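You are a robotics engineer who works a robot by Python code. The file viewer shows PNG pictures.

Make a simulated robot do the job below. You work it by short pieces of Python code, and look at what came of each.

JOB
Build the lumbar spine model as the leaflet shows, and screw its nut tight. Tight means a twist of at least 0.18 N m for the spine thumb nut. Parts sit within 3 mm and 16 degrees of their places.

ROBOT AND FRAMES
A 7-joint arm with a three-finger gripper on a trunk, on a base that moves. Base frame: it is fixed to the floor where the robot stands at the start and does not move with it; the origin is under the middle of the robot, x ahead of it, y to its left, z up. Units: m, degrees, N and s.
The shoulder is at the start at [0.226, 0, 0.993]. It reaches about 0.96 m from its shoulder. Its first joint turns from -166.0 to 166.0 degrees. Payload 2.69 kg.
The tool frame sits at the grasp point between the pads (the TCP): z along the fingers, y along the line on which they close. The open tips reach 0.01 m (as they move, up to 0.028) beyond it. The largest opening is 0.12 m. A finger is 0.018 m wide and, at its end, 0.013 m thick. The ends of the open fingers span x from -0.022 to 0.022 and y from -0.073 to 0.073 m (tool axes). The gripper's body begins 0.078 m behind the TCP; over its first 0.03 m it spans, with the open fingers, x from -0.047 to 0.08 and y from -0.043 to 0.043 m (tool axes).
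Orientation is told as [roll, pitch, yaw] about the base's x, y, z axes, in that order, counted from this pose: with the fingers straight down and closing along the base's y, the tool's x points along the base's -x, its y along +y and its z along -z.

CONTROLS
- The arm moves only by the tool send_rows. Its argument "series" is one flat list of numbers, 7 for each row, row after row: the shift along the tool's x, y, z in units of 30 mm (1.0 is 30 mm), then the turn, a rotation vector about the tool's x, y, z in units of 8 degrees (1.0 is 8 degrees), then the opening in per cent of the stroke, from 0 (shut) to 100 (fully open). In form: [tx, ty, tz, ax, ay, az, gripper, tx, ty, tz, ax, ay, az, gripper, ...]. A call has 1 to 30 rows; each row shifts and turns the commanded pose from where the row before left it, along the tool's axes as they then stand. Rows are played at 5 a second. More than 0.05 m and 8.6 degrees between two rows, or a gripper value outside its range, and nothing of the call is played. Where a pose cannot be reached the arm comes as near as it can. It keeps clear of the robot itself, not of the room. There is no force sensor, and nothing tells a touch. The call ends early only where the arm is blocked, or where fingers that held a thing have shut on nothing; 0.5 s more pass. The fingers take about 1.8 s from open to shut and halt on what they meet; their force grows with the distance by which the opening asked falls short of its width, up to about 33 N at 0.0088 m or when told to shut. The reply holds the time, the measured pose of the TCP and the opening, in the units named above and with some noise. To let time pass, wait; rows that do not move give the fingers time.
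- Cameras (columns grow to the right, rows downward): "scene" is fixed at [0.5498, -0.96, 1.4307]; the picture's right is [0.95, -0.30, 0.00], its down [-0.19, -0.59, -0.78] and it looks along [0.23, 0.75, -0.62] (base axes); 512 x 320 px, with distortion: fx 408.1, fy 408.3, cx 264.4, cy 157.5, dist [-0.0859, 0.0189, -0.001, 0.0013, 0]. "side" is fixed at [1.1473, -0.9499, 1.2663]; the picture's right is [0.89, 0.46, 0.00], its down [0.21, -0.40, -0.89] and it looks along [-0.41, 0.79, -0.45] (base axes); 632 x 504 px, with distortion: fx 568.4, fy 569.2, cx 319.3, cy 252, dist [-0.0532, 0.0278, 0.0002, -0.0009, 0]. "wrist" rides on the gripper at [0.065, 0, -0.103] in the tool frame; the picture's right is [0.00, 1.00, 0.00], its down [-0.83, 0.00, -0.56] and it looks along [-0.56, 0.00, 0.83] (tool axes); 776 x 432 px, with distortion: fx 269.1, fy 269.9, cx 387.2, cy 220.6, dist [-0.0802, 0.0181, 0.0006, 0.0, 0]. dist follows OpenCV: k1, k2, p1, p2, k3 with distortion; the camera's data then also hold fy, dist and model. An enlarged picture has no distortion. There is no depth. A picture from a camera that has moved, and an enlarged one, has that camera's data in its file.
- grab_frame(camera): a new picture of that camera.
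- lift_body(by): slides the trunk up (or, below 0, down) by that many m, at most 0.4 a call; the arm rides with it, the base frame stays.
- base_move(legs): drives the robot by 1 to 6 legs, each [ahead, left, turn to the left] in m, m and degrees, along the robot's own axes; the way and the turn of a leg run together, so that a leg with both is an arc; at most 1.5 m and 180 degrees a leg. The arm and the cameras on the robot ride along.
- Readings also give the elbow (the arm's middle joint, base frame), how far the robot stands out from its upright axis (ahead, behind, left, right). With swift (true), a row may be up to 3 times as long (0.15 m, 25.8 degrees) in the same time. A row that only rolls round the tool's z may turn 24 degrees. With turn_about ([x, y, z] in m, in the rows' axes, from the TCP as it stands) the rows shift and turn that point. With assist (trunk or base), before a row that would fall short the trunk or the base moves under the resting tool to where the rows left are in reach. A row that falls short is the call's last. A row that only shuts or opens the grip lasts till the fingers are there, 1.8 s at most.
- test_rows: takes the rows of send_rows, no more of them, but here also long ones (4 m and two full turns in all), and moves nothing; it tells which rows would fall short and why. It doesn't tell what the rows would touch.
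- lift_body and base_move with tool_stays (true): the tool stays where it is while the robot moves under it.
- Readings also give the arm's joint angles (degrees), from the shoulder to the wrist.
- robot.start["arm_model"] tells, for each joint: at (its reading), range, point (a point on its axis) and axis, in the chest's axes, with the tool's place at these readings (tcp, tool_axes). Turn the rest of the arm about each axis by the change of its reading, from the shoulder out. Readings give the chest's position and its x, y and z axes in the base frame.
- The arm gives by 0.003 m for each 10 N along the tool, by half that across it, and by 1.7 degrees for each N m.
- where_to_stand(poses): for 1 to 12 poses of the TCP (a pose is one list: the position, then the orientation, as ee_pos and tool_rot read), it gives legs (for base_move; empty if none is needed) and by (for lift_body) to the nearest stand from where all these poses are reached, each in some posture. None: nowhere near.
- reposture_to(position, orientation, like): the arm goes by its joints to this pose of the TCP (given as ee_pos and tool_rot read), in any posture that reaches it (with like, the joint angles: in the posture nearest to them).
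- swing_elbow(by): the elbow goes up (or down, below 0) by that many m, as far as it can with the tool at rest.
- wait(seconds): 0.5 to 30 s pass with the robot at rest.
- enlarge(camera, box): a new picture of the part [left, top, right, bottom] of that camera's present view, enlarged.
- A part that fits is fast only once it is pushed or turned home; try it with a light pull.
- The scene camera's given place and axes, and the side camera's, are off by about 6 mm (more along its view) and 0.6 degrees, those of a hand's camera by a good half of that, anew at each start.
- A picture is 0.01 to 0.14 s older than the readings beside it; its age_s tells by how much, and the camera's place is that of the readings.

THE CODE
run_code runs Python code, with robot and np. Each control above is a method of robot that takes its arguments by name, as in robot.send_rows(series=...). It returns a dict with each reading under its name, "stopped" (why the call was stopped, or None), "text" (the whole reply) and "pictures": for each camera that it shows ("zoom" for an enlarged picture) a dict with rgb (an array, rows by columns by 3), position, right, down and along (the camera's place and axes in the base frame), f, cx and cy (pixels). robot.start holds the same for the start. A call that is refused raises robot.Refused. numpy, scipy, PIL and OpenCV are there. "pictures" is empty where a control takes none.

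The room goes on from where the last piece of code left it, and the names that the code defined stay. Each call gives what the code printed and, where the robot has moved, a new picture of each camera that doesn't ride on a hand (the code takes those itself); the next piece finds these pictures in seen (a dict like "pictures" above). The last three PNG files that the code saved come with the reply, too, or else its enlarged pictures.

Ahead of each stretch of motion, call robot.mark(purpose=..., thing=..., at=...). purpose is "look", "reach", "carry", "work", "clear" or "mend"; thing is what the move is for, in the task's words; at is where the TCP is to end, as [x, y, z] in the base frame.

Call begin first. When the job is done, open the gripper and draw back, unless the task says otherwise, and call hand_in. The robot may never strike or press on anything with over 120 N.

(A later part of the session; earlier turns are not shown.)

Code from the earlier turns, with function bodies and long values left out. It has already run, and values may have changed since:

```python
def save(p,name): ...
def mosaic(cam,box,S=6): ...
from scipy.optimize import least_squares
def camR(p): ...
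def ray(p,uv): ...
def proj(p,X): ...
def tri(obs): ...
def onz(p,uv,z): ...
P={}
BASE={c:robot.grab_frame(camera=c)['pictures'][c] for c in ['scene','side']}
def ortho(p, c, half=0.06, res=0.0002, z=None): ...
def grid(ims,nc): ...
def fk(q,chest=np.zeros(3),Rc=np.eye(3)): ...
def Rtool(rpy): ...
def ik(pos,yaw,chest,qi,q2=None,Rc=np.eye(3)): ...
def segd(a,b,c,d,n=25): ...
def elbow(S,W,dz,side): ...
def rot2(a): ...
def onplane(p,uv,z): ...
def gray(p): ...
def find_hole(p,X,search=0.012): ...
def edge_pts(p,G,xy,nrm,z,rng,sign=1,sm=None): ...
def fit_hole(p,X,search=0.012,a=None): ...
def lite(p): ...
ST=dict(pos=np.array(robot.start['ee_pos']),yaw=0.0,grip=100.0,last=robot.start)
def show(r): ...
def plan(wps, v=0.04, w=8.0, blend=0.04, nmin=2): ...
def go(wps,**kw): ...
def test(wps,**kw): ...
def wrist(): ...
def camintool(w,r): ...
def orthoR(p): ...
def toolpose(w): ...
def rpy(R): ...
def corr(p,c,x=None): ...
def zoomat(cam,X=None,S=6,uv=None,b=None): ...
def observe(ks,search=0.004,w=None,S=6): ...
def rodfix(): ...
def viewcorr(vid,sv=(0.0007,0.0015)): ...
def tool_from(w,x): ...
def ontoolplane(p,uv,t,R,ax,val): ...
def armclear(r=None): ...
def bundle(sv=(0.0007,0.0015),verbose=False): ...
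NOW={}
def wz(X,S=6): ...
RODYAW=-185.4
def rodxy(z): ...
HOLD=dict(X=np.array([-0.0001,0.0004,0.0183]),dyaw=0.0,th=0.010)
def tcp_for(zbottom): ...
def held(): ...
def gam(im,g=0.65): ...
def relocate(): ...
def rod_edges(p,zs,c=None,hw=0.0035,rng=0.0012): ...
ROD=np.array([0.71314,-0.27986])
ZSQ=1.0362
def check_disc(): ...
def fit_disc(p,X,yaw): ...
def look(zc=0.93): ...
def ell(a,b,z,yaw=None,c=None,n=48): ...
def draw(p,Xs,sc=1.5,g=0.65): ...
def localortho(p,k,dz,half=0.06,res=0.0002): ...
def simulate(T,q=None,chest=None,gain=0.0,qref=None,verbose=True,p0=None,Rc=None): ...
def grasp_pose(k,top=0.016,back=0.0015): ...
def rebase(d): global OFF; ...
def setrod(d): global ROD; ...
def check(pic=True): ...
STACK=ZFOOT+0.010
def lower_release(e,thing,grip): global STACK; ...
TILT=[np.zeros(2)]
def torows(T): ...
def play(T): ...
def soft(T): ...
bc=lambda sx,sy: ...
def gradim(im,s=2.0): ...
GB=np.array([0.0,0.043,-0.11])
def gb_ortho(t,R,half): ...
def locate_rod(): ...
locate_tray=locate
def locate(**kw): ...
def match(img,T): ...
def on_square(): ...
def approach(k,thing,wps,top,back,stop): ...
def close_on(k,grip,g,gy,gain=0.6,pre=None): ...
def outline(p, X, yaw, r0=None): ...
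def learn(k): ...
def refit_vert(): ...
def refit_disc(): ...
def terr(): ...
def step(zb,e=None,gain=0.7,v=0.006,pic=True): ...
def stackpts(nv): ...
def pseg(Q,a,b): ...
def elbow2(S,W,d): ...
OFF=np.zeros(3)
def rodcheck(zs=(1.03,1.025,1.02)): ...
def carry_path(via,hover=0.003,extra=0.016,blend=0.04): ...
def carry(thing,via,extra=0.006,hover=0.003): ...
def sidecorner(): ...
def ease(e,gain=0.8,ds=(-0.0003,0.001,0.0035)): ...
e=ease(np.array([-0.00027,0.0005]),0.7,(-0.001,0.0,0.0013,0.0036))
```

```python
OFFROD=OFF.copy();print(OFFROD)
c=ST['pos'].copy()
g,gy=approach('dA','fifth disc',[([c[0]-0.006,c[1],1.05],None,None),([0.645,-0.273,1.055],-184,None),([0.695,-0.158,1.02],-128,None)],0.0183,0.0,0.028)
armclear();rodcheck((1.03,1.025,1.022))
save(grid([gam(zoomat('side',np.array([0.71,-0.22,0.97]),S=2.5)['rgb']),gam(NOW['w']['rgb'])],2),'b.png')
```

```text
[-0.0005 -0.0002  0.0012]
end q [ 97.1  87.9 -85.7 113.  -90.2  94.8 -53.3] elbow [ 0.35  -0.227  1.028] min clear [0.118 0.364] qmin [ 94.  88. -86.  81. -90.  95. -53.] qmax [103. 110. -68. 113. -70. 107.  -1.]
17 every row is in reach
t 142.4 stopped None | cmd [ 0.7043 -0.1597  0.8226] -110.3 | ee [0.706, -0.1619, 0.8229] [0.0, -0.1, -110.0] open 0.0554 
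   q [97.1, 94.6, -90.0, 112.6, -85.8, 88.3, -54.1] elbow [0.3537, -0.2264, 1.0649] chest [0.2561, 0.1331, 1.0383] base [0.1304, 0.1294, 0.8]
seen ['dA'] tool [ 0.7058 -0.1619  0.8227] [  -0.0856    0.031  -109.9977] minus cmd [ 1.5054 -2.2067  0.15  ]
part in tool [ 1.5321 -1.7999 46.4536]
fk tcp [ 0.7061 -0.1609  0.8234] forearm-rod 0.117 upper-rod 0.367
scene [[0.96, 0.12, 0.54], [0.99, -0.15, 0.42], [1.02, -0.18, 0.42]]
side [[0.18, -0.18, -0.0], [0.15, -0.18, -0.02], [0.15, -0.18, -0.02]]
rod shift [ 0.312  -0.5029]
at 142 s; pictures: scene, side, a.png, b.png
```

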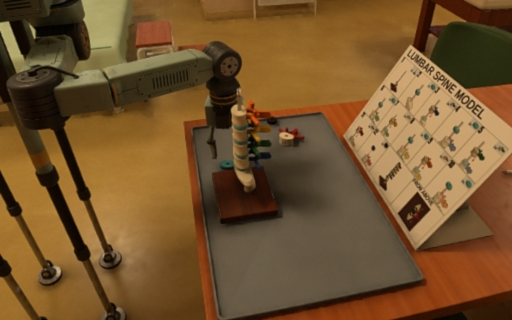

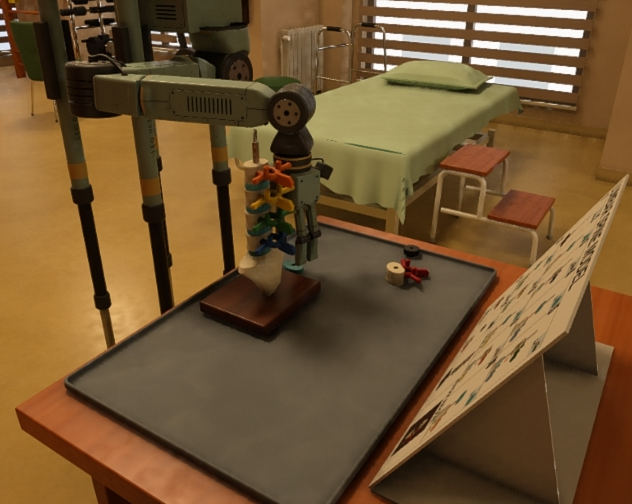

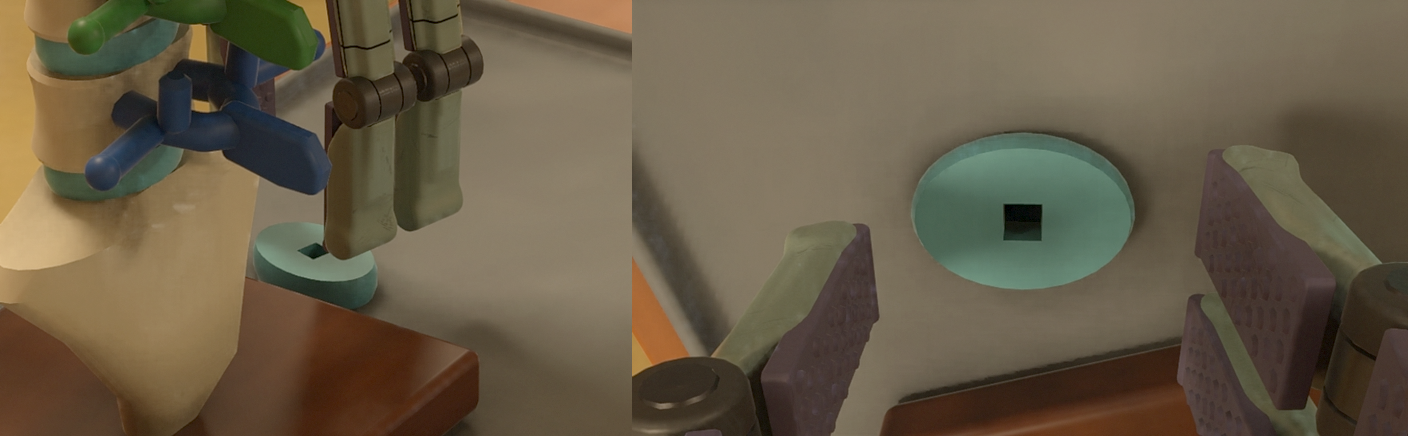

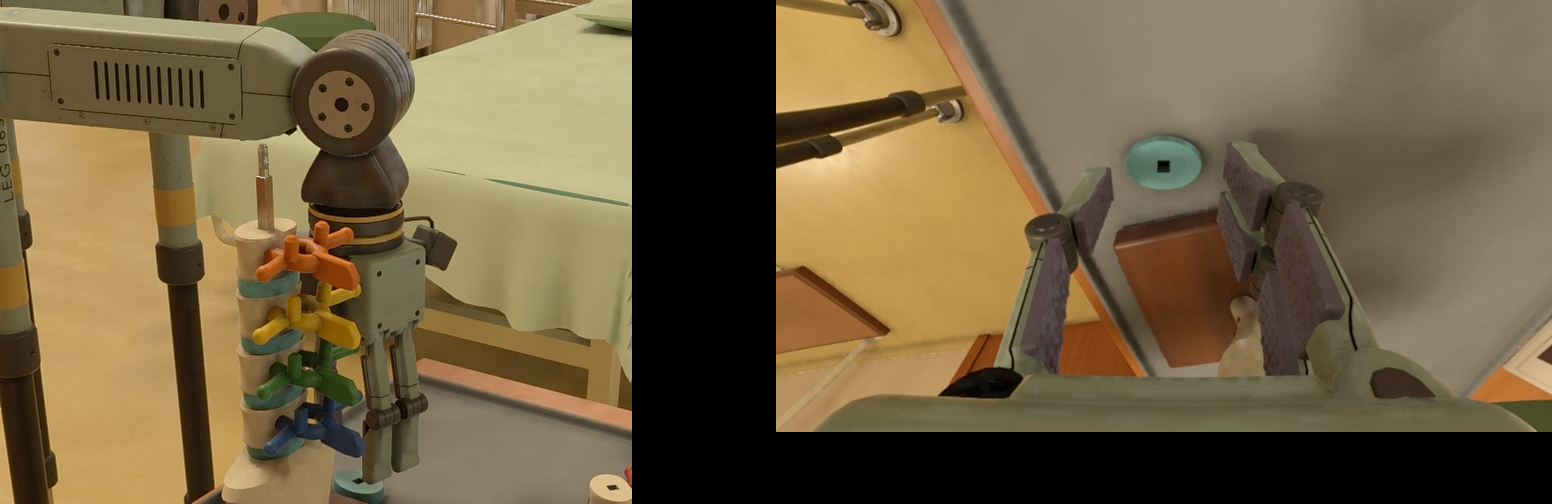

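```python
close_on('dA',30,g,gy,gain=0.7)
assert 0.042<ST['last']['opening']<0.046 and abs(HOLD['dyaw'])<4
rebase(OFFROD-OFF)
carry('fifth disc',[0.706,-0.205,1.01],extra=0.012)
e=check();e=refit_disc();sidecorner()
```

```text
t 144.7 stopped None | cmd [ 0.7043 -0.1597  0.7946] -110.3 | ee [0.7044, -0.1606, 0.7943] [-0.1, 0.0, -110.0] open 0.044 
   q [97.2, 92.7, -93.1, 113.1, -88.7, 86.2, -53.5] elbow [0.3495, -0.2281, 1.054] chest [0.2561, 0.1332, 1.0383] base [0.1304, 0.1294, 0.8]
seen [] tool [ 0.7038 -0.1594  0.794 ] [  -0.1351    0.103  -110.0427] minus cmd [-0.569   0.2575 -0.6016]
[14.7302 21.3901] 0.038094644377485505
moved by [-0.413   0.2788  0.    ] in tool [ 0.0403  0.4809 17.6974] -0.3893084957286419
end q [ 92.5 119.5 -82.7  74.8 -62.7 103.7  -6.8] elbow [ 0.381 -0.178  1.22 ] min clear [0.12  0.369] qmin [ 92.  94. -92.  75. -87.  87. -55.] qmax [ 98. 121. -73. 113. -59. 105.  -6.]
20 every row is in reach
t 149.0 stopped None | cmd [ 0.7131 -0.2794  1.085 ] -185.01 | ee [0.7148, -0.2814, 1.0832] [0.0, 0.1, 175.4] open 0.044 
   q [90.8, 112.7, -74.6, 74.5, -71.1, 109.8, -4.5] elbow [0.3854, -0.1937, 1.1861] chest [0.2561, 0.1331, 1.0387] base [0.1304, 0.1294, 0.8]
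seen ['lmtabL', 'lmtrayL', 'lmb-+', 'lmb+-', 'lmb++'] side 0.92 rms 0.58 holes/lm+side/lm [ 1.33 -0.21  0.66] [0. 0. 0.] [0.45 0.28 0.2 ]
tool [ 0.7138 -0.281   1.0834] [  0.0334   0.1238 175.2765] minus cmd [ 0.6626 -1.5824 -1.6317]
ERR hole-rod [ 0.7035 -1.6254] slip [-0.0023 -0.006 ] yaw 0.27 (array([14.7223, 21.3744]), np.float64(0.048)) bottom above shoulder 19.47
rod side [-0.015  0.     0.   ] wrist [-0.06  -0.255 -0.3  ]
refit [14.7191 21.3786] 0.05600380316787407 [ 0.0473  0.0031 -0.0907]
ERR [ 0.7502 -1.6323] lean [ 0.0069 -0.1696]
at 149 s; pictures: scene, side, a.png, b.png
```

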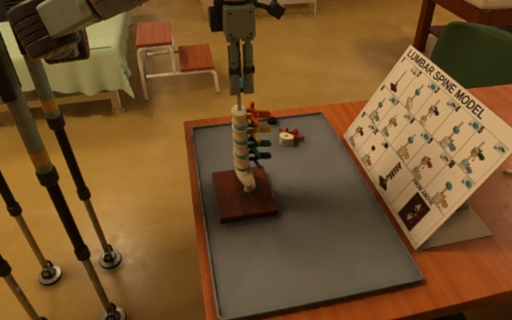

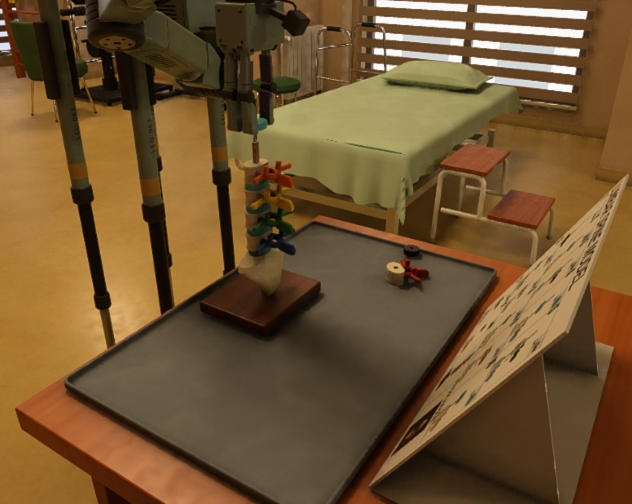

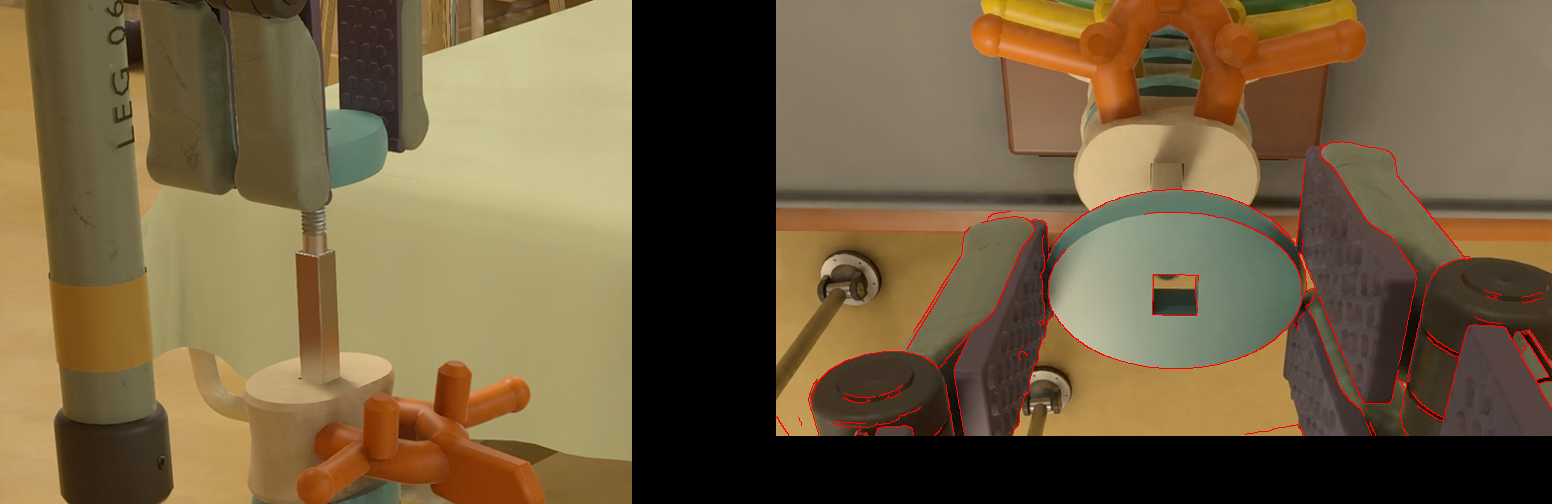

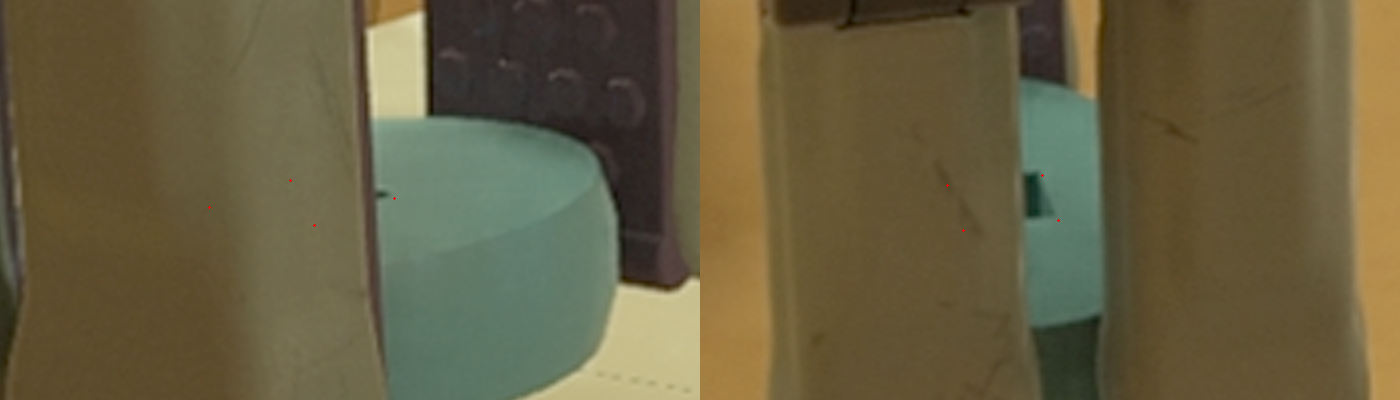

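```python
def step(zb,e=None,gain=0.7,v=0.006,pic=True,first=False):
    if e is not None: rebase(np.r_[gain*np.array(e),0])
    tg,y=tcp_for(zb);T=plan([(tg,y,None)],v=v)
    if first: T=np.vstack([np.r_[ST['pos']-[0,0,0.0008],y,ST['grip']],T])
    T[:,:2]=tg[:2];T[:,3]=y;play(T);return check(pic)
e=step(ZSQ+0.0015,np.array([0.0005,-0.0016]),0.55,v=0.007,first=True)
```

```text
t 150.6 stopped None | cmd [ 0.7131 -0.2794  1.0653] -185.0 | ee [0.7151, -0.2813, 1.0643] [0.0, 0.1, 175.4] open 0.044 
   q [91.7, 111.2, -75.2, 77.3, -71.8, 108.1, -3.4] elbow [0.3836, -0.1983, 1.1745] chest [0.2561, 0.1331, 1.0386] base [0.1304, 0.1294, 0.8]
seen ['lmtabL', 'lmtrayL', 'lmb-+', 'lmb+-', 'lmb++'] side 0.95 rms 0.5 holes/lm+side/lm [-0.21 -0.59 -0.18] [0. 0. 0.] [0.08 0.06 0.04]
tool [ 0.7138 -0.2798  1.0642] [  0.1206   0.1783 175.2874] minus cmd [ 0.7078 -0.3361 -1.1554]
ERR hole-rod [ 0.7713 -0.4229] slip [ 0.0008 -0.0076] yaw 0.2 (array([14.7014, 21.3598]), np.float64(0.037)) bottom above shoulder 0.35
rod side [ 0.    -0.705 -0.54 ] wrist [-0.075  0.21   0.15 ]
at 151 s; pictures: scene, side, a.png
```

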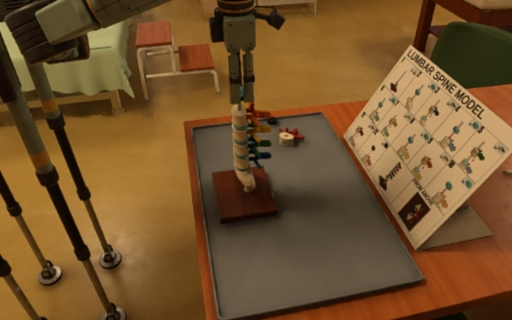

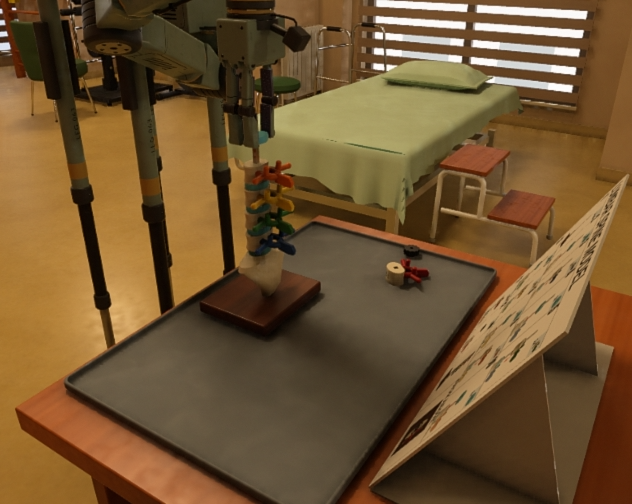

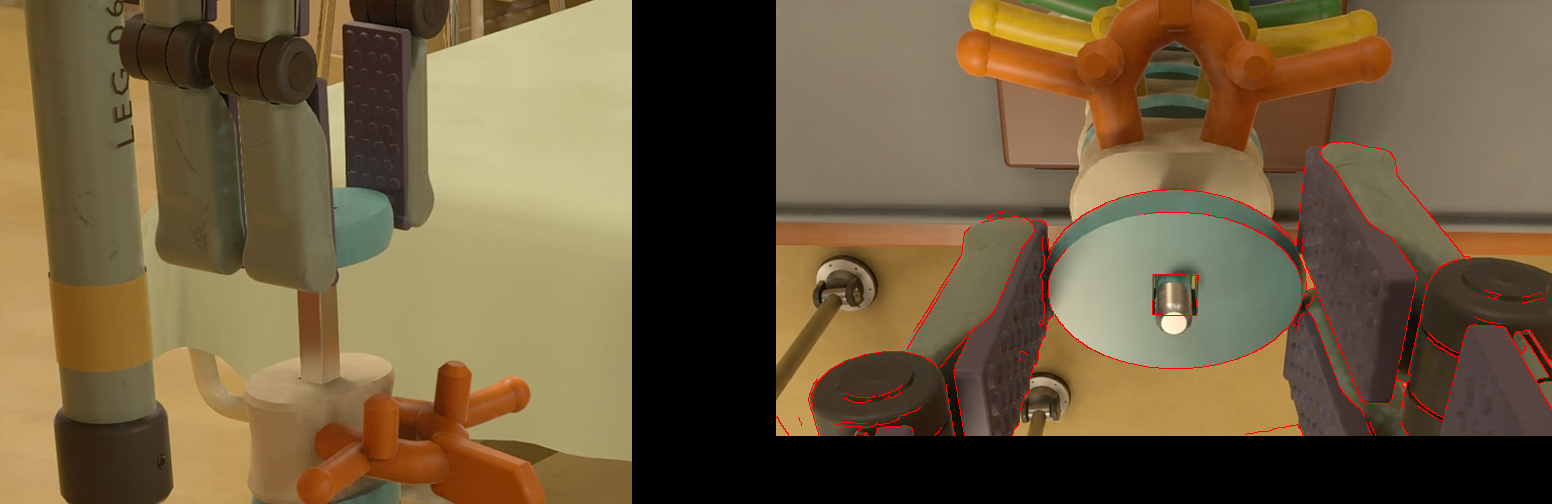

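```python
def fit_circle(p,X,r,rng=(0.0008,0.0004,0.0003),sign=0,ang=None):
    a=np.radians(np.arange(0,360,6) if ang is None else ang);n=np.c_[np.cos(a),np.sin(a)];par=np.array([X[0],X[1],r]);G=gray(p)
    for rg in rng:
        E,w_=edge_pts(p,G,par[:2]+n*par[2],n,X[2],rg,sign)
        s=least_squares(lambda q:(np.linalg.norm(E-q[:2],axis=1)-q[2])*1000,par,x_scale=1e-3,loss='cauchy',f_scale=0.05);par=s.x
    return par,np.median(np.abs(s.fun))
par,m=fit_circle(wz(P['tip']),P['tip'],0.002);d=par[:2]-ROD;print('tip seen',d*1000,par[2]*1000,m)
if m<0.05 and abs(par[2]-0.002)<0.00015: e=e-d
print(e);rebase([0,0,-0.001])
e=ease(e,0.75,(-0.0004,0.0002,0.0015,0.0036))
if on_square(): lower_release(e*0.5,'fifth disc',46)
```

```text
tip seen [-0.2292 -0.0557] 2.0191103528220484 0.009153528142236134
[ 0.001  -0.0004]
t 151.8 stopped None | cmd [ 0.7131 -0.2794  1.0602] -185.0 | ee [0.7131, -0.2797, 1.0609] [0.4, 0.2, 175.3] open 0.044 
   q [92.3, 110.9, -75.1, 78.5, -71.9, 107.6, -3.0] elbow [0.3797, -0.2026, 1.1718] chest [0.2562, 0.1329, 1.0387] base [0.1304, 0.1293, 0.8]
seen ['lmtabL', 'lmtrayL', 'lmb-+', 'lmb+-', 'lmb++'] side 0.95 rms 0.61 holes/lm+side/lm [ 1.07  0.35 -0.37] [0. 0. 0.] [0.16 0.05 0.  ]
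tool [ 0.7124 -0.2788  1.0611] [  0.342    0.3699 175.284 ] minus cmd [-0.7185  0.6675  0.8434]
ERR hole-rod [-0.5719  0.4668] slip [ 0.002  -0.0345] yaw -0.02 (array([14.681 , 21.3535]), np.float64(0.035)) bottom above shoulder -2.75
rod side [-0.165 -0.345  0.72 ] wrist [ 0.99  -0.33  -0.225]
t 152.6 stopped None | cmd [ 0.7131 -0.2794  1.0348] -185.0 | ee [0.7144, -0.279, 1.0352] [0.3, 0.0, 175.3] open 0.044 
   q [93.0, 109.0, -76.3, 81.0, -73.0, 105.7, -2.1] elbow [0.3777, -0.204, 1.1605] chest [0.256, 0.133, 1.0386] base [0.1304, 0.1294, 0.8]
t 153.4 stopped None | cmd [ 0.7131 -0.2794  1.0348] -185.0 | ee [0.7142, -0.2774, 1.0347] [0.3, 0.0, 175.3] open 0.0546 
   q [93.0, 109.0, -76.3, 81.2, -72.9, 105.7, -2.0] elbow [0.38, -0.2028, 1.1651] chest [0.2561, 0.1332, 1.0386] base [0.1304, 0.1294, 0.8]
seen ['lmtabL', 'lmtrayL', 'lmb-+', 'lmb+-', 'lmb++'] side 0.94 rms 0.89 holes/lm+side/lm [0.18 0.11 1.69] [0. 0. 0.] [-0.03  0.25  0.37]
tool [ 0.7137 -0.2776  1.0355] [  0.2193   0.1297 175.326 ] minus cmd [0.6244 1.7953 0.6719]
rod side [-0.405 -0.06   0.09 ] wrist [ 0.12   0.165 -0.   ]
at 153 s; pictures: scene, side, a.png
```

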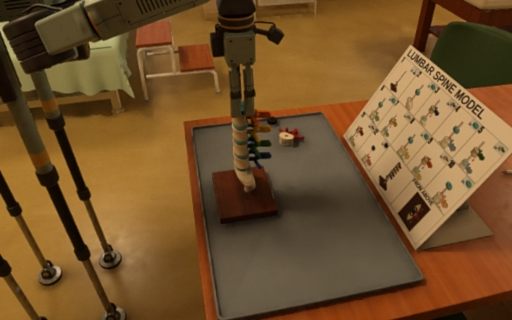

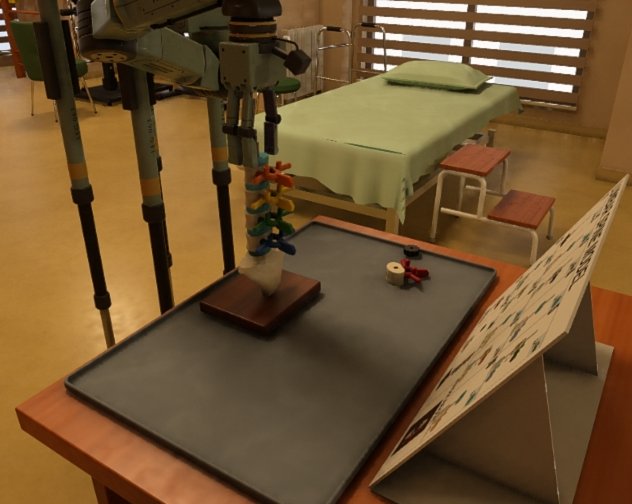

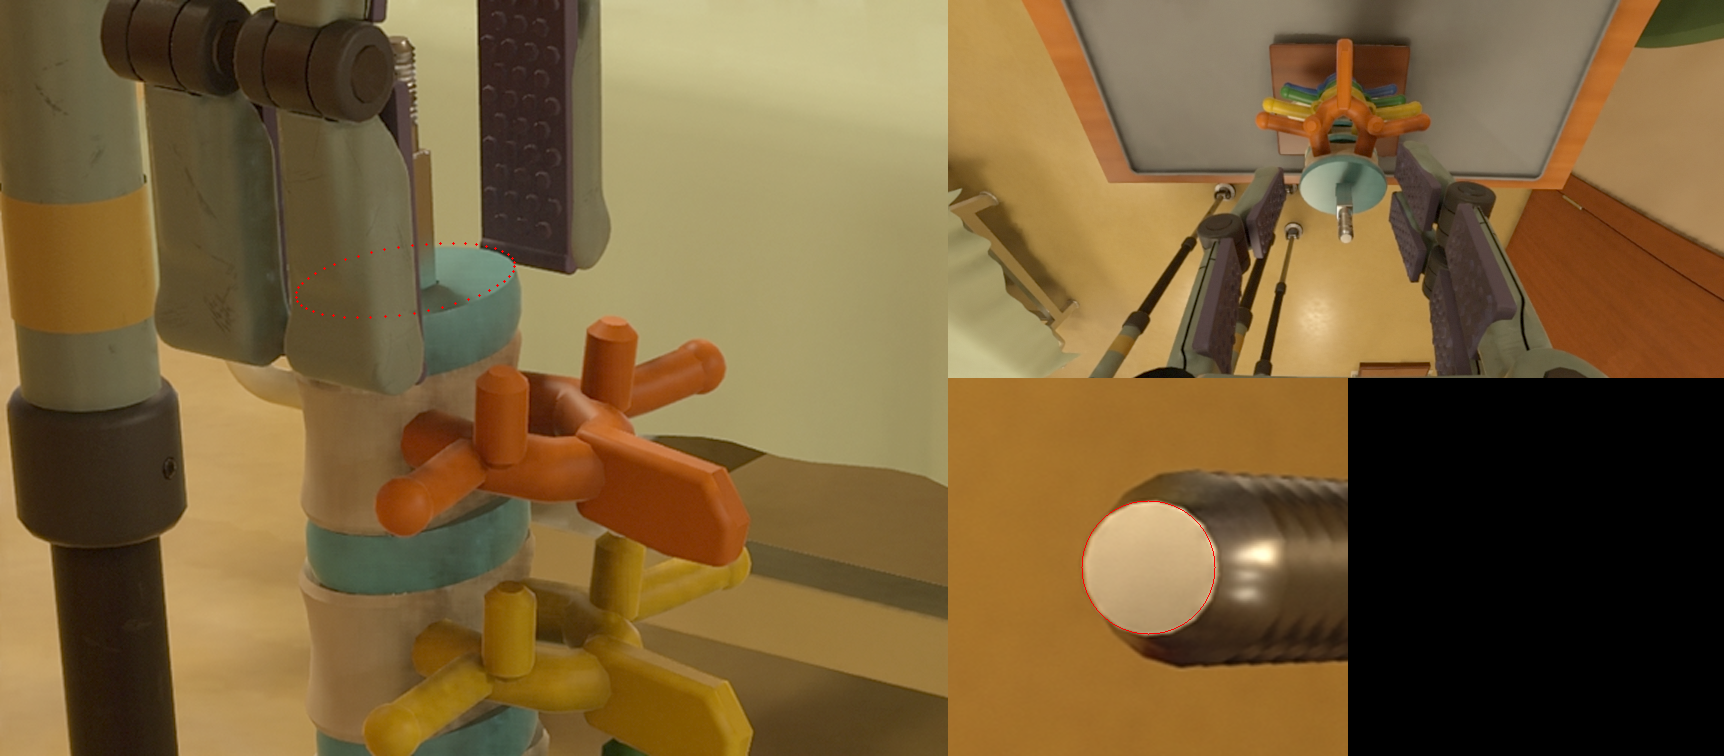

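```python
rebase([0.0002,0.0006,0.0005]);OFFROD=OFF.copy();print(OFFROD)
def stackclear(T,nv):
    o=simulate(T,verbose=False);r=ST['last'];Q=stackpts(nv);m=[]
    for q in o[:,:7]:
        t_,R_,pp,ax=fk(q,np.array(r['chest position']),np.array(r['chest axes']).T);E=pp[5]+(pp[4]-pp[5])/np.linalg.norm(pp[4]-pp[5])*0.36
        m.append(min(pseg(Q,pp[5],E),pseg(Q,pp[4],pp[3]),pseg(Q,pp[1],pp[3])))
    print('stack clear',np.array(m).round(3));return min(m)
c=ST['pos'].copy()
wps=[([c[0]+0.003,c[1],1.075],None,None),([0.785,-0.286,1.075],-184,None),([0.872,-0.122,0.99],-150,None)]
assert stackclear(plan(wps+[(P['L1']+[0,0,0.016],-138.7,None)]),4)>0.075
g,gy=approach('L1','red vertebra L1',wps,0.0155,0.002,0.014)
armclear();rodcheck((1.03,1.027,1.024))
```

```text
[ 0.0006 -0.0006  0.0007]
stack clear [0.222 0.234 0.222 0.207 0.196 0.187 0.18  0.174 0.16  0.141 0.126 0.115 0.098 0.091]
end q [ 68.2  92.9 -90.5  84.8 -87.   89.8 -24.1] elbow [ 0.526 -0.185  1.057] min clear [0.111 0.21 ] qmin [ 68.  93. -91.  64. -87.  90. -24.] qmax [ 92. 112. -76.  85. -72. 109.  -2.]
15 every row is in reach
t 156.7 stopped None | cmd [ 0.8802 -0.1121  0.8218] -138.7 | ee [0.8789, -0.1122, 0.8216] [-0.2, -0.1, -138.5] open 0.0546 
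   q [68.4, 93.3, -90.9, 84.9, -86.4, 89.5, -24.3] elbow [0.5215, -0.1876, 1.0583] chest [0.2561, 0.1332, 1.0386] base [0.1304, 0.1294, 0.8]
seen ['L1'] tool [ 0.8783 -0.1125  0.8214] [  -0.205     0.0503 -138.6027] minus cmd [-1.9113 -0.4105 -0.4261]
part in tool [ 3.6792  1.3634 29.0725]
fk tcp [ 0.8785 -0.1123  0.8217] forearm-rod 0.111 upper-rod 0.211
scene [[0.09, 0.0, 0.04], [0.03, -0.03, -0.0], [0.12, -0.09, 0.02]]
side [[0.18, -0.18, -0.0], [0.18, -0.15, 0.01], [0.18, -0.18, -0.0]]
rod shift [ 0.0113 -0.0172]
at 157 s; pictures: scene, side, a.png
```

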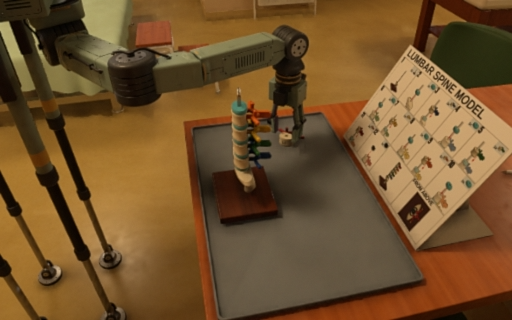

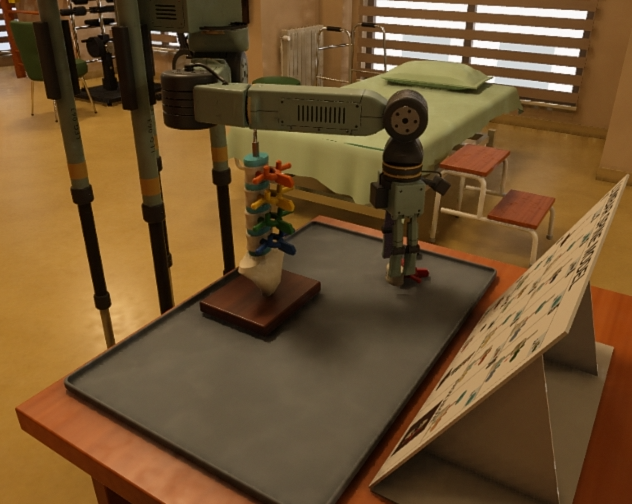

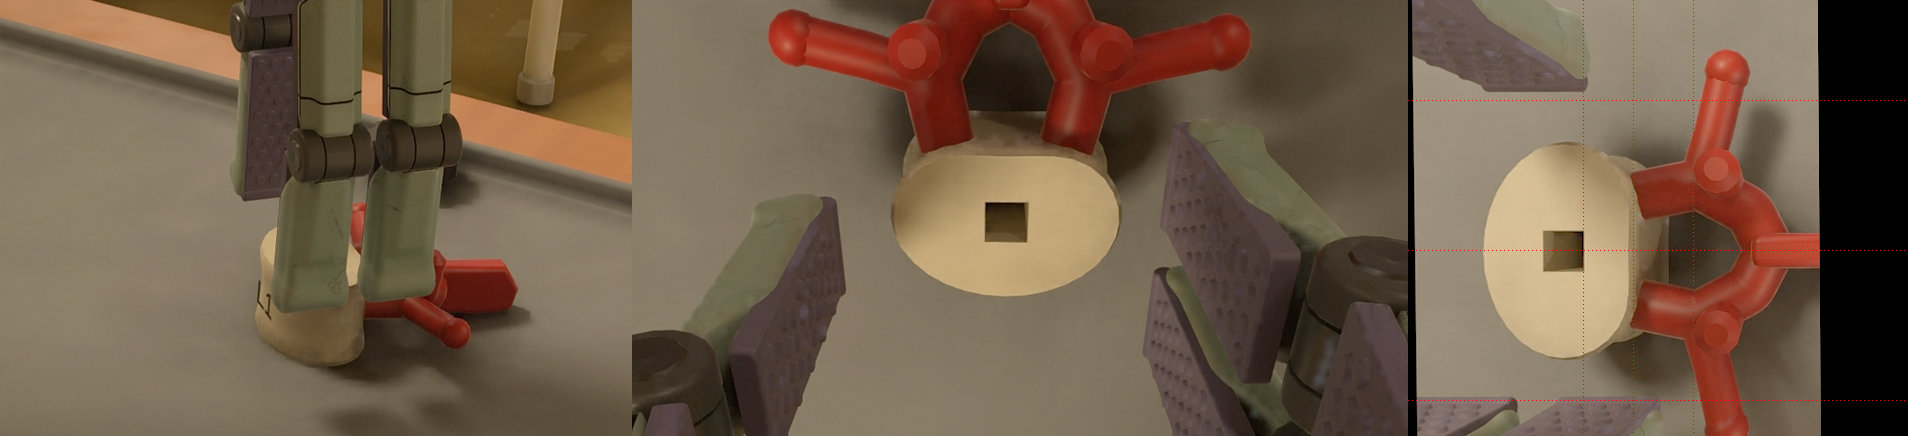

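```python
close_on('L1',27,g,gy,gain=0.6)
assert 0.038<ST['last']['opening']<0.044 and abs(HOLD['dyaw'])<4
rebase(OFFROD-OFF)
assert stackclear(carry_path([0.775,-0.22,0.94],0.003,0.006,0.03),4)>0.075
carry('red vertebra L1',[0.775,-0.22,0.94],extra=0.005,hover=0.004)
e=check();e=refit_vert();sidecorner()
```

```text
t 158.7 stopped None | cmd [ 0.8802 -0.1121  0.8078] -138.7 | ee [0.8817, -0.1112, 0.8076] [-0.2, -0.1, -138.5] open 0.0408 
   q [67.9, 92.3, -91.9, 84.5, -87.3, 88.5, -24.3] elbow [0.5307, -0.1829, 1.0535] chest [0.2561, 0.1332, 1.0386] base [0.1304, 0.1294, 0.8]
seen [] tool [ 0.8807 -0.1115  0.8069] [  -0.3042    0.0467 -138.5428] minus cmd [ 0.5174  0.5829 -0.8276]
[7.6678 7.6922] -0.09248591914987933 0.007559482207040731
moved by [0.1197 0.2852 0.    ] in tool [ 1.492   0.3432 14.672 ] 4.371566439965932
Traceback (most recent call last):
  File "code76", line 3, in <module>
    assert 0.038<ST['last']['opening']<0.044 and abs(HOLD['dyaw'])<4
           ^^^^^^^^^^^^^^^^^^^^^^^^^^^^^^^^^^^^^^^^^^^^^^^^^^^^^^^^^
AssertionError
at 159 s; pictures: scene, side, a.png
```

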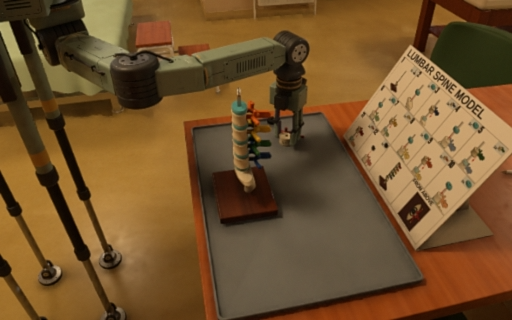

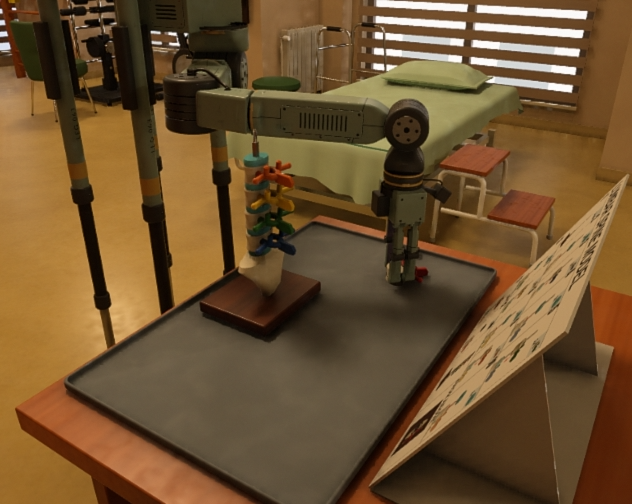

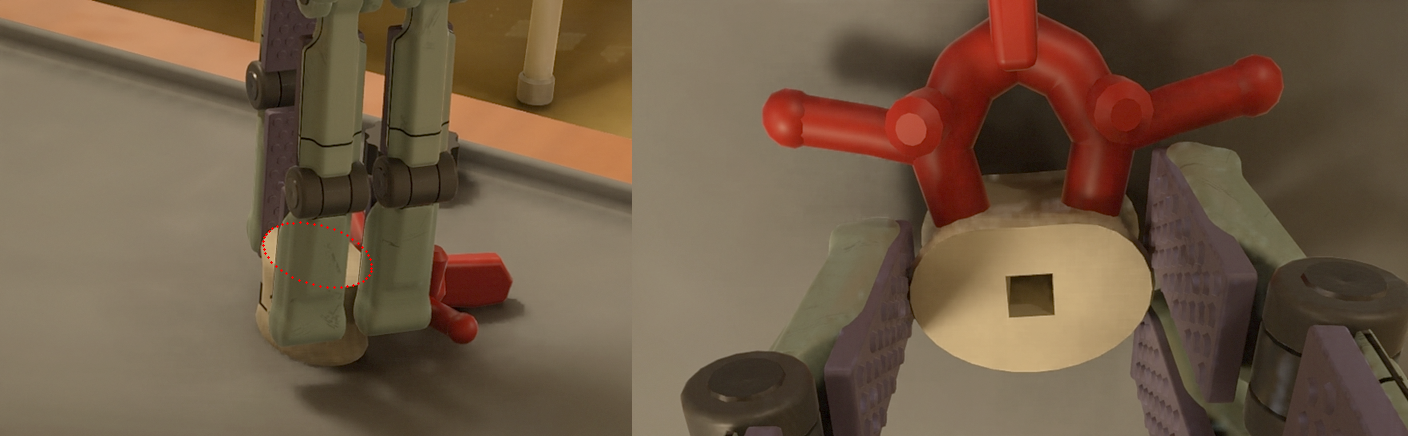

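```python
Rr=Rtool([-0.07,-0.045,174.65]);tr=np.array([0.7147,-0.2802,1.0849]);dv=Rr.T@(tr+Rr@GB-corr(BASE['side'],'side')['position']);GB=GB+dv*(-0.0025/dv[1]);print(GB)
def locate(**kw):
    if np.linalg.norm(ST['pos'][:2]-ROD)<0.01 and abs(ST['yaw']-RODYAW)<8 and ST['pos'][2]>1.03: return locate_rod()
    return locate_tray(**kw)
rebase(OFFROD-OFF)
assert stackclear(carry_path([0.775,-0.22,0.94],0.003,0.006,0.03),4)>0.075
carry('red vertebra L1',[0.775,-0.22,0.94],extra=0.005,hover=0.004)
e=check();e=refit_vert();sidecorner()
```

```text
[-0.0021  0.0405 -0.1097]
stack clear [0.098 0.115 0.126 0.14  0.154 0.166 0.181 0.198 0.217 0.237 0.253 0.26  0.264 0.263 0.262 0.262]
end q [ 90.7 114.6 -74.8  73.1 -69.4 110.4  -0.2] elbow [ 0.389 -0.189  1.197] min clear [0.111 0.21 ] qmin [ 67.  93. -91.  72. -86.  89. -25.] qmax [ 91. 115. -75.  85. -69. 111.   1.]
16 every row is in reach
t 162.3 stopped None | cmd [ 0.7117 -0.2793  1.099 ] -189.77 | ee [0.7137, -0.2796, 1.099] [0.2, 0.1, 170.4] open 0.0408 
   q [89.7, 111.7, -71.0, 73.2, -73.3, 113.3, 0.8] elbow [0.3982, -0.1967, 1.1815] chest [0.2568, 0.133, 1.0392] base [0.1304, 0.1294, 0.8]
seen ['lmtabL', 'lmtrayL', 'lmb+-', 'lmb++'] side 0.28 rms 0.47 holes/lm+side/lm [ 0.78 -0.67 -0.45] [0. 0. 0.] [0. 0. 0.]
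tool [ 0.7116 -0.2787  1.0993] [  0.1231   0.1639 170.3289] minus cmd [-0.1128  0.6008  0.3071]
ERR hole-rod [-0.0559  0.3651] slip [ 0.0032 -0.0137] yaw -0.0 (array([7.6978, 7.677 ]), np.float64(0.007)) bottom above shoulder 22.41
rod side [ 0.015  0.    -0.015] wrist [-0.45  -0.39  -0.705]
refit [7.6722 7.6779 7.6868 7.6825] 0.006417555230659725 [-0.1022  0.0163  0.2052]
ERR [-0.1588  0.3657] lean [ 0.0438 -0.4409]
at 162 s; pictures: scene, side, a.png, b.png
```

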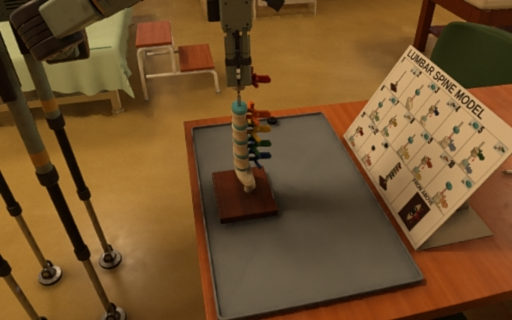

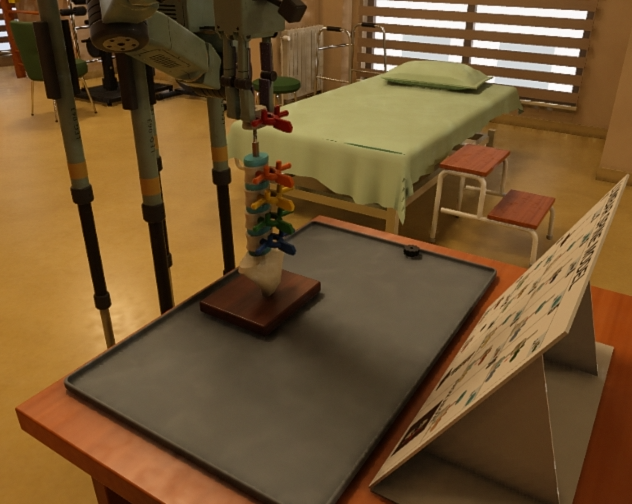

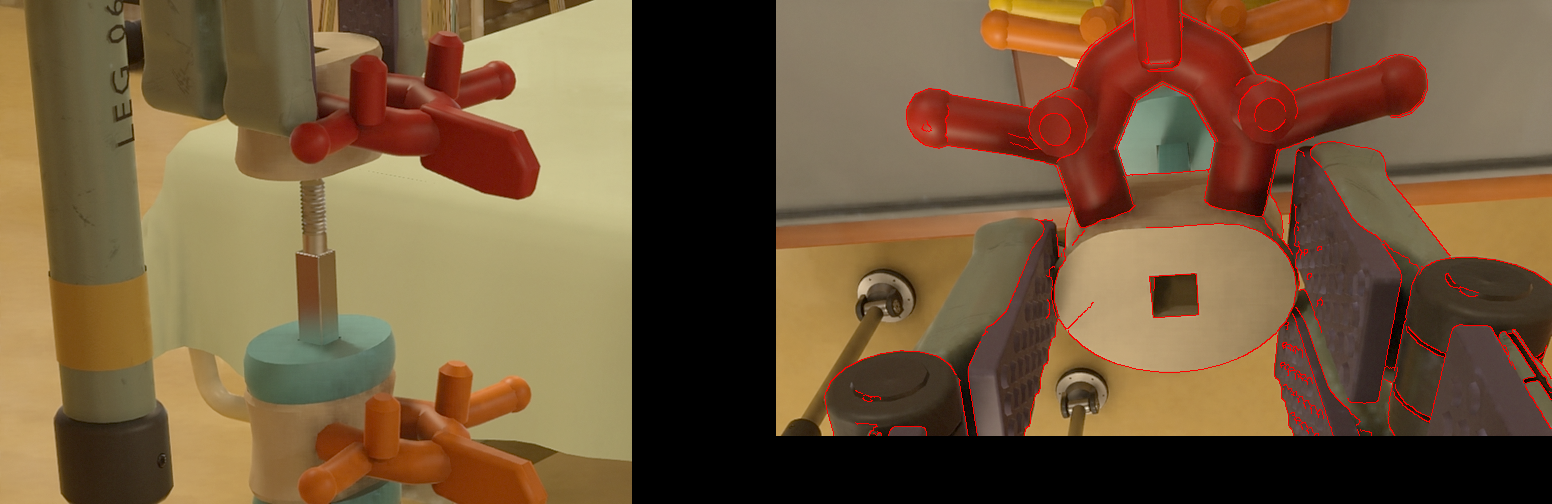

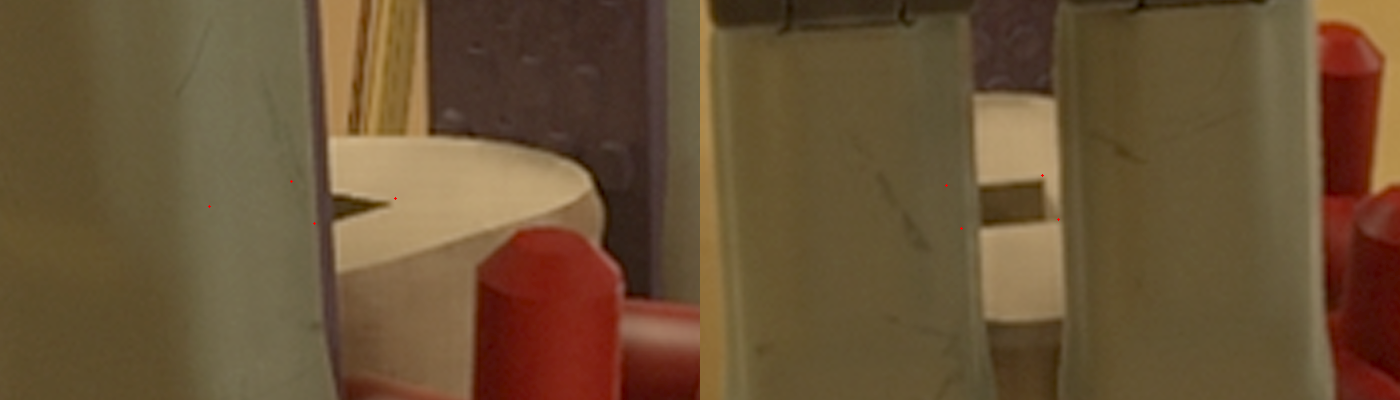

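```python
HOLD['X']=HOLD['X']+[-0.00005,0,0.0001]
TILT[0]=np.array([0.2,0])
e=step(ZSQ+0.0014,np.array([-0.0001,0.0005]),0.5,v=0.006);sidecorner()
```

```text
t 163.7 stopped None | cmd [ 0.7119 -0.2793  1.0786] -189.65 | ee [0.7119, -0.2793, 1.0781] [-0.2, 0.2, 170.2] open 0.0408 
   q [90.8, 109.8, -71.6, 75.9, -73.7, 111.6, 1.7] elbow [0.3892, -0.2019, 1.1721] chest [0.2568, 0.1331, 1.0392] base [0.1304, 0.1294, 0.8]
seen ['lmtabL', 'lmtrayL', 'lmb+-', 'lmb++'] side 0.91 rms 0.78 holes/lm+side/lm [ 2.07 -0.57 -0.21] [0. 0. 0.] [ 0.21  0.04 -0.03]
tool [ 0.7113 -0.2792  1.0782] [ -0.3463   0.2509 170.3412] minus cmd [-0.5594  0.115  -0.3571]
ERR hole-rod [-0.3851  0.1963] slip [ 0.0038 -0.0088] yaw -0.04 (array([7.6989, 7.6902]), np.float64(0.101)) bottom above shoulder 1.05
rod side [ 0.645 -0.87   0.225] wrist [-0.03  -0.015 -0.315]
at 164 s; pictures: scene, side, a.png, b.png
```

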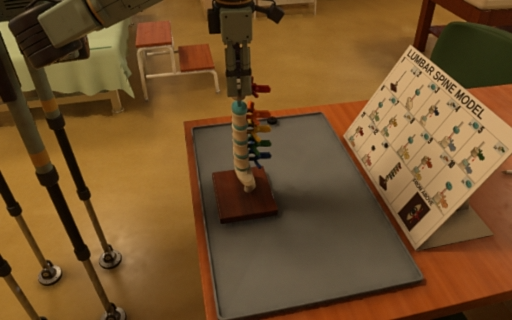

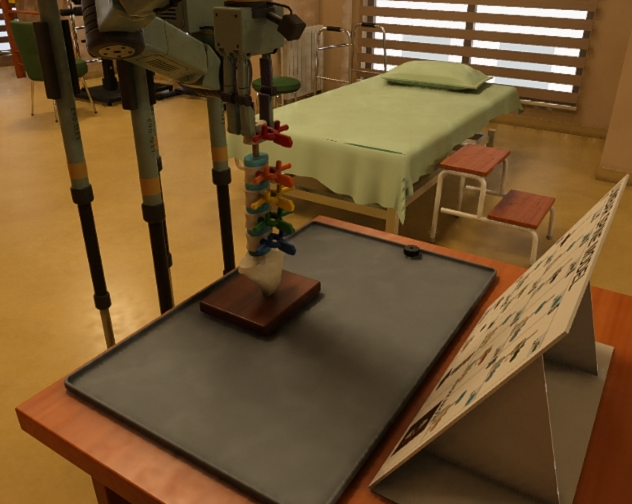

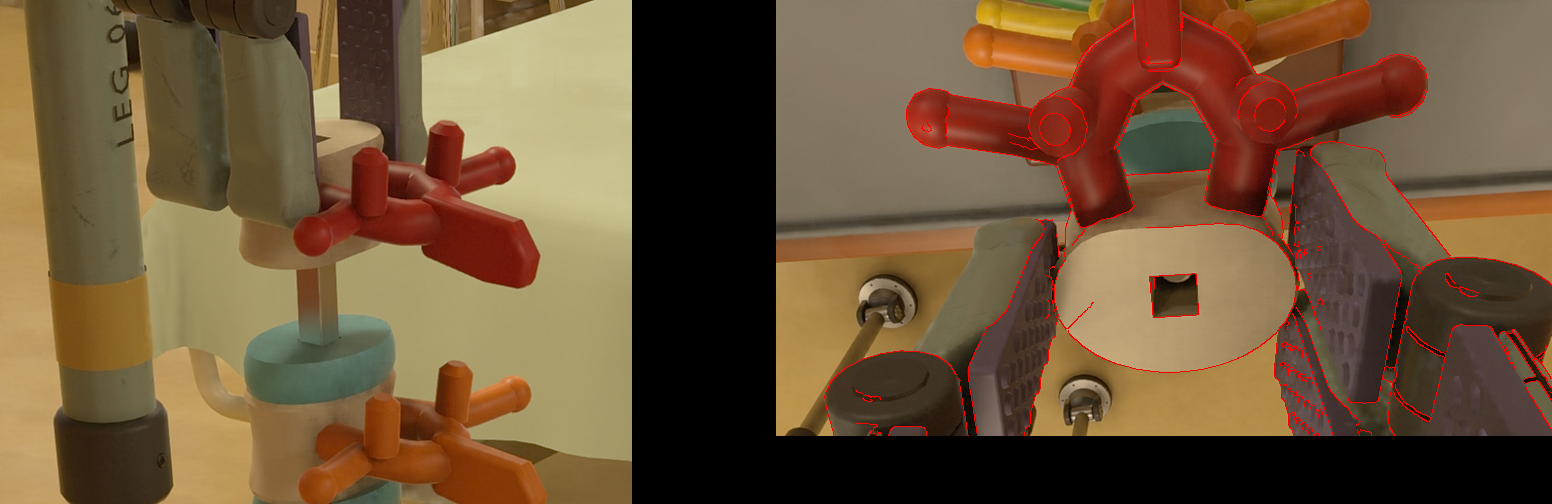

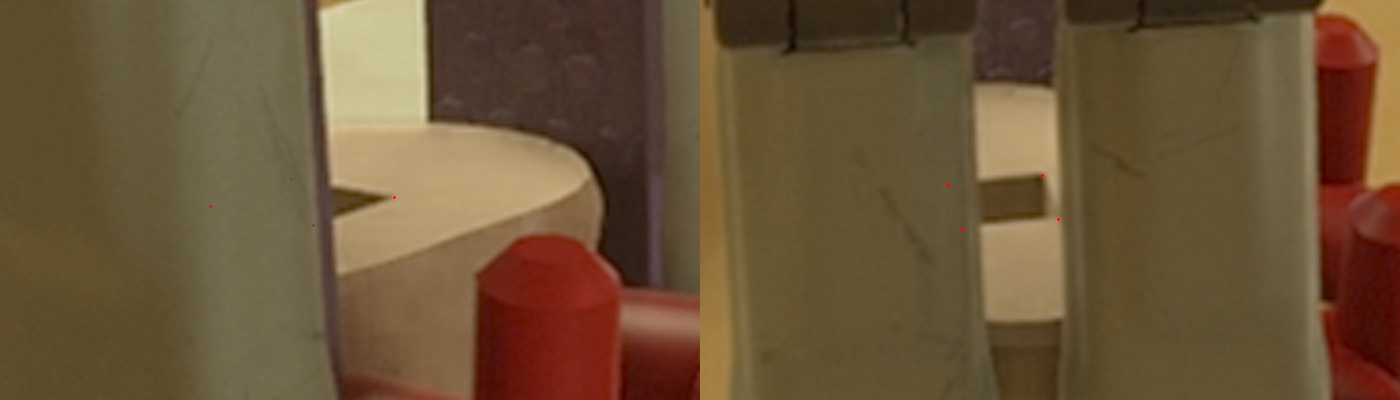

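```python
e=ease(e,0.6)
if on_square(): lower_release(e*0.5,'red vertebra L1',44)
```

```text
t 164.6 stopped None | cmd [ 0.7119 -0.2793  1.0737] -189.65 | ee [0.7121, -0.2805, 1.0718] [-0.2, 0.3, 170.5] open 0.0408 
   q [91.2, 109.3, -71.7, 76.7, -73.9, 111.0, 1.9] elbow [0.386, -0.2023, 1.1682] chest [0.257, 0.1331, 1.0391] base [0.1304, 0.1294, 0.8]
seen ['lmtabL', 'lmtrayL', 'lmb+-', 'lmb++'] side 0.9 rms 0.65 holes/lm+side/lm [ 0.72 -0.48 -0.53] [0. 0. 0.] [0.54 0.16 0.01]
tool [ 0.7115 -0.2796  1.0725] [ -0.3517   0.3753 170.4   ] minus cmd [-0.3728 -0.2487 -1.2132]
ERR hole-rod [-0.1096 -0.177 ] slip [0.0025 0.0018] yaw 0.21 (array([7.7138, 7.6896]), np.float64(0.1)) bottom above shoulder -4.71
rod side [ 1.035 -0.09   0.87 ] wrist [-0.405 -0.015  0.3  ]
t 165.6 stopped None | cmd [ 0.7119 -0.2793  1.0582] -189.65 | ee [0.7125, -0.2798, 1.0596] [-0.4, 0.0, 170.4] open 0.0408 
   q [92.3, 110.8, -75.4, 77.9, -71.4, 107.6, 1.5] elbow [0.3807, -0.2008, 1.1722] chest [0.2568, 0.1331, 1.0388] base [0.1304, 0.1294, 0.8]
t 166.4 stopped None | cmd [ 0.7119 -0.2793  1.0582] -189.65 | ee [0.7124, -0.2798, 1.0596] [-0.3, 0.0, 170.4] open 0.0524 
   q [92.3, 110.8, -75.4, 78.0, -71.4, 107.7, 1.5] elbow [0.3807, -0.2008, 1.1722] chest [0.2568, 0.1331, 1.0388] base [0.1304, 0.1294, 0.8]
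seen ['lmtabL', 'lmtrayL', 'lmb-+', 'lmb+-', 'lmb++'] side 0.89 rms 0.72 holes/lm+side/lm [0.34 0.55 0.55] [0. 0. 0.] [-0.03  0.31  0.46]
tool [ 0.7115 -0.28    1.0589] [ -0.3818   0.1934 170.3448] minus cmd [-0.3775 -0.6321  0.7099]
rod side [0.87  0.765 0.15 ] wrist [ 0.765 -0.135 -0.21 ]
at 166 s; pictures: scene, side, a.png
```

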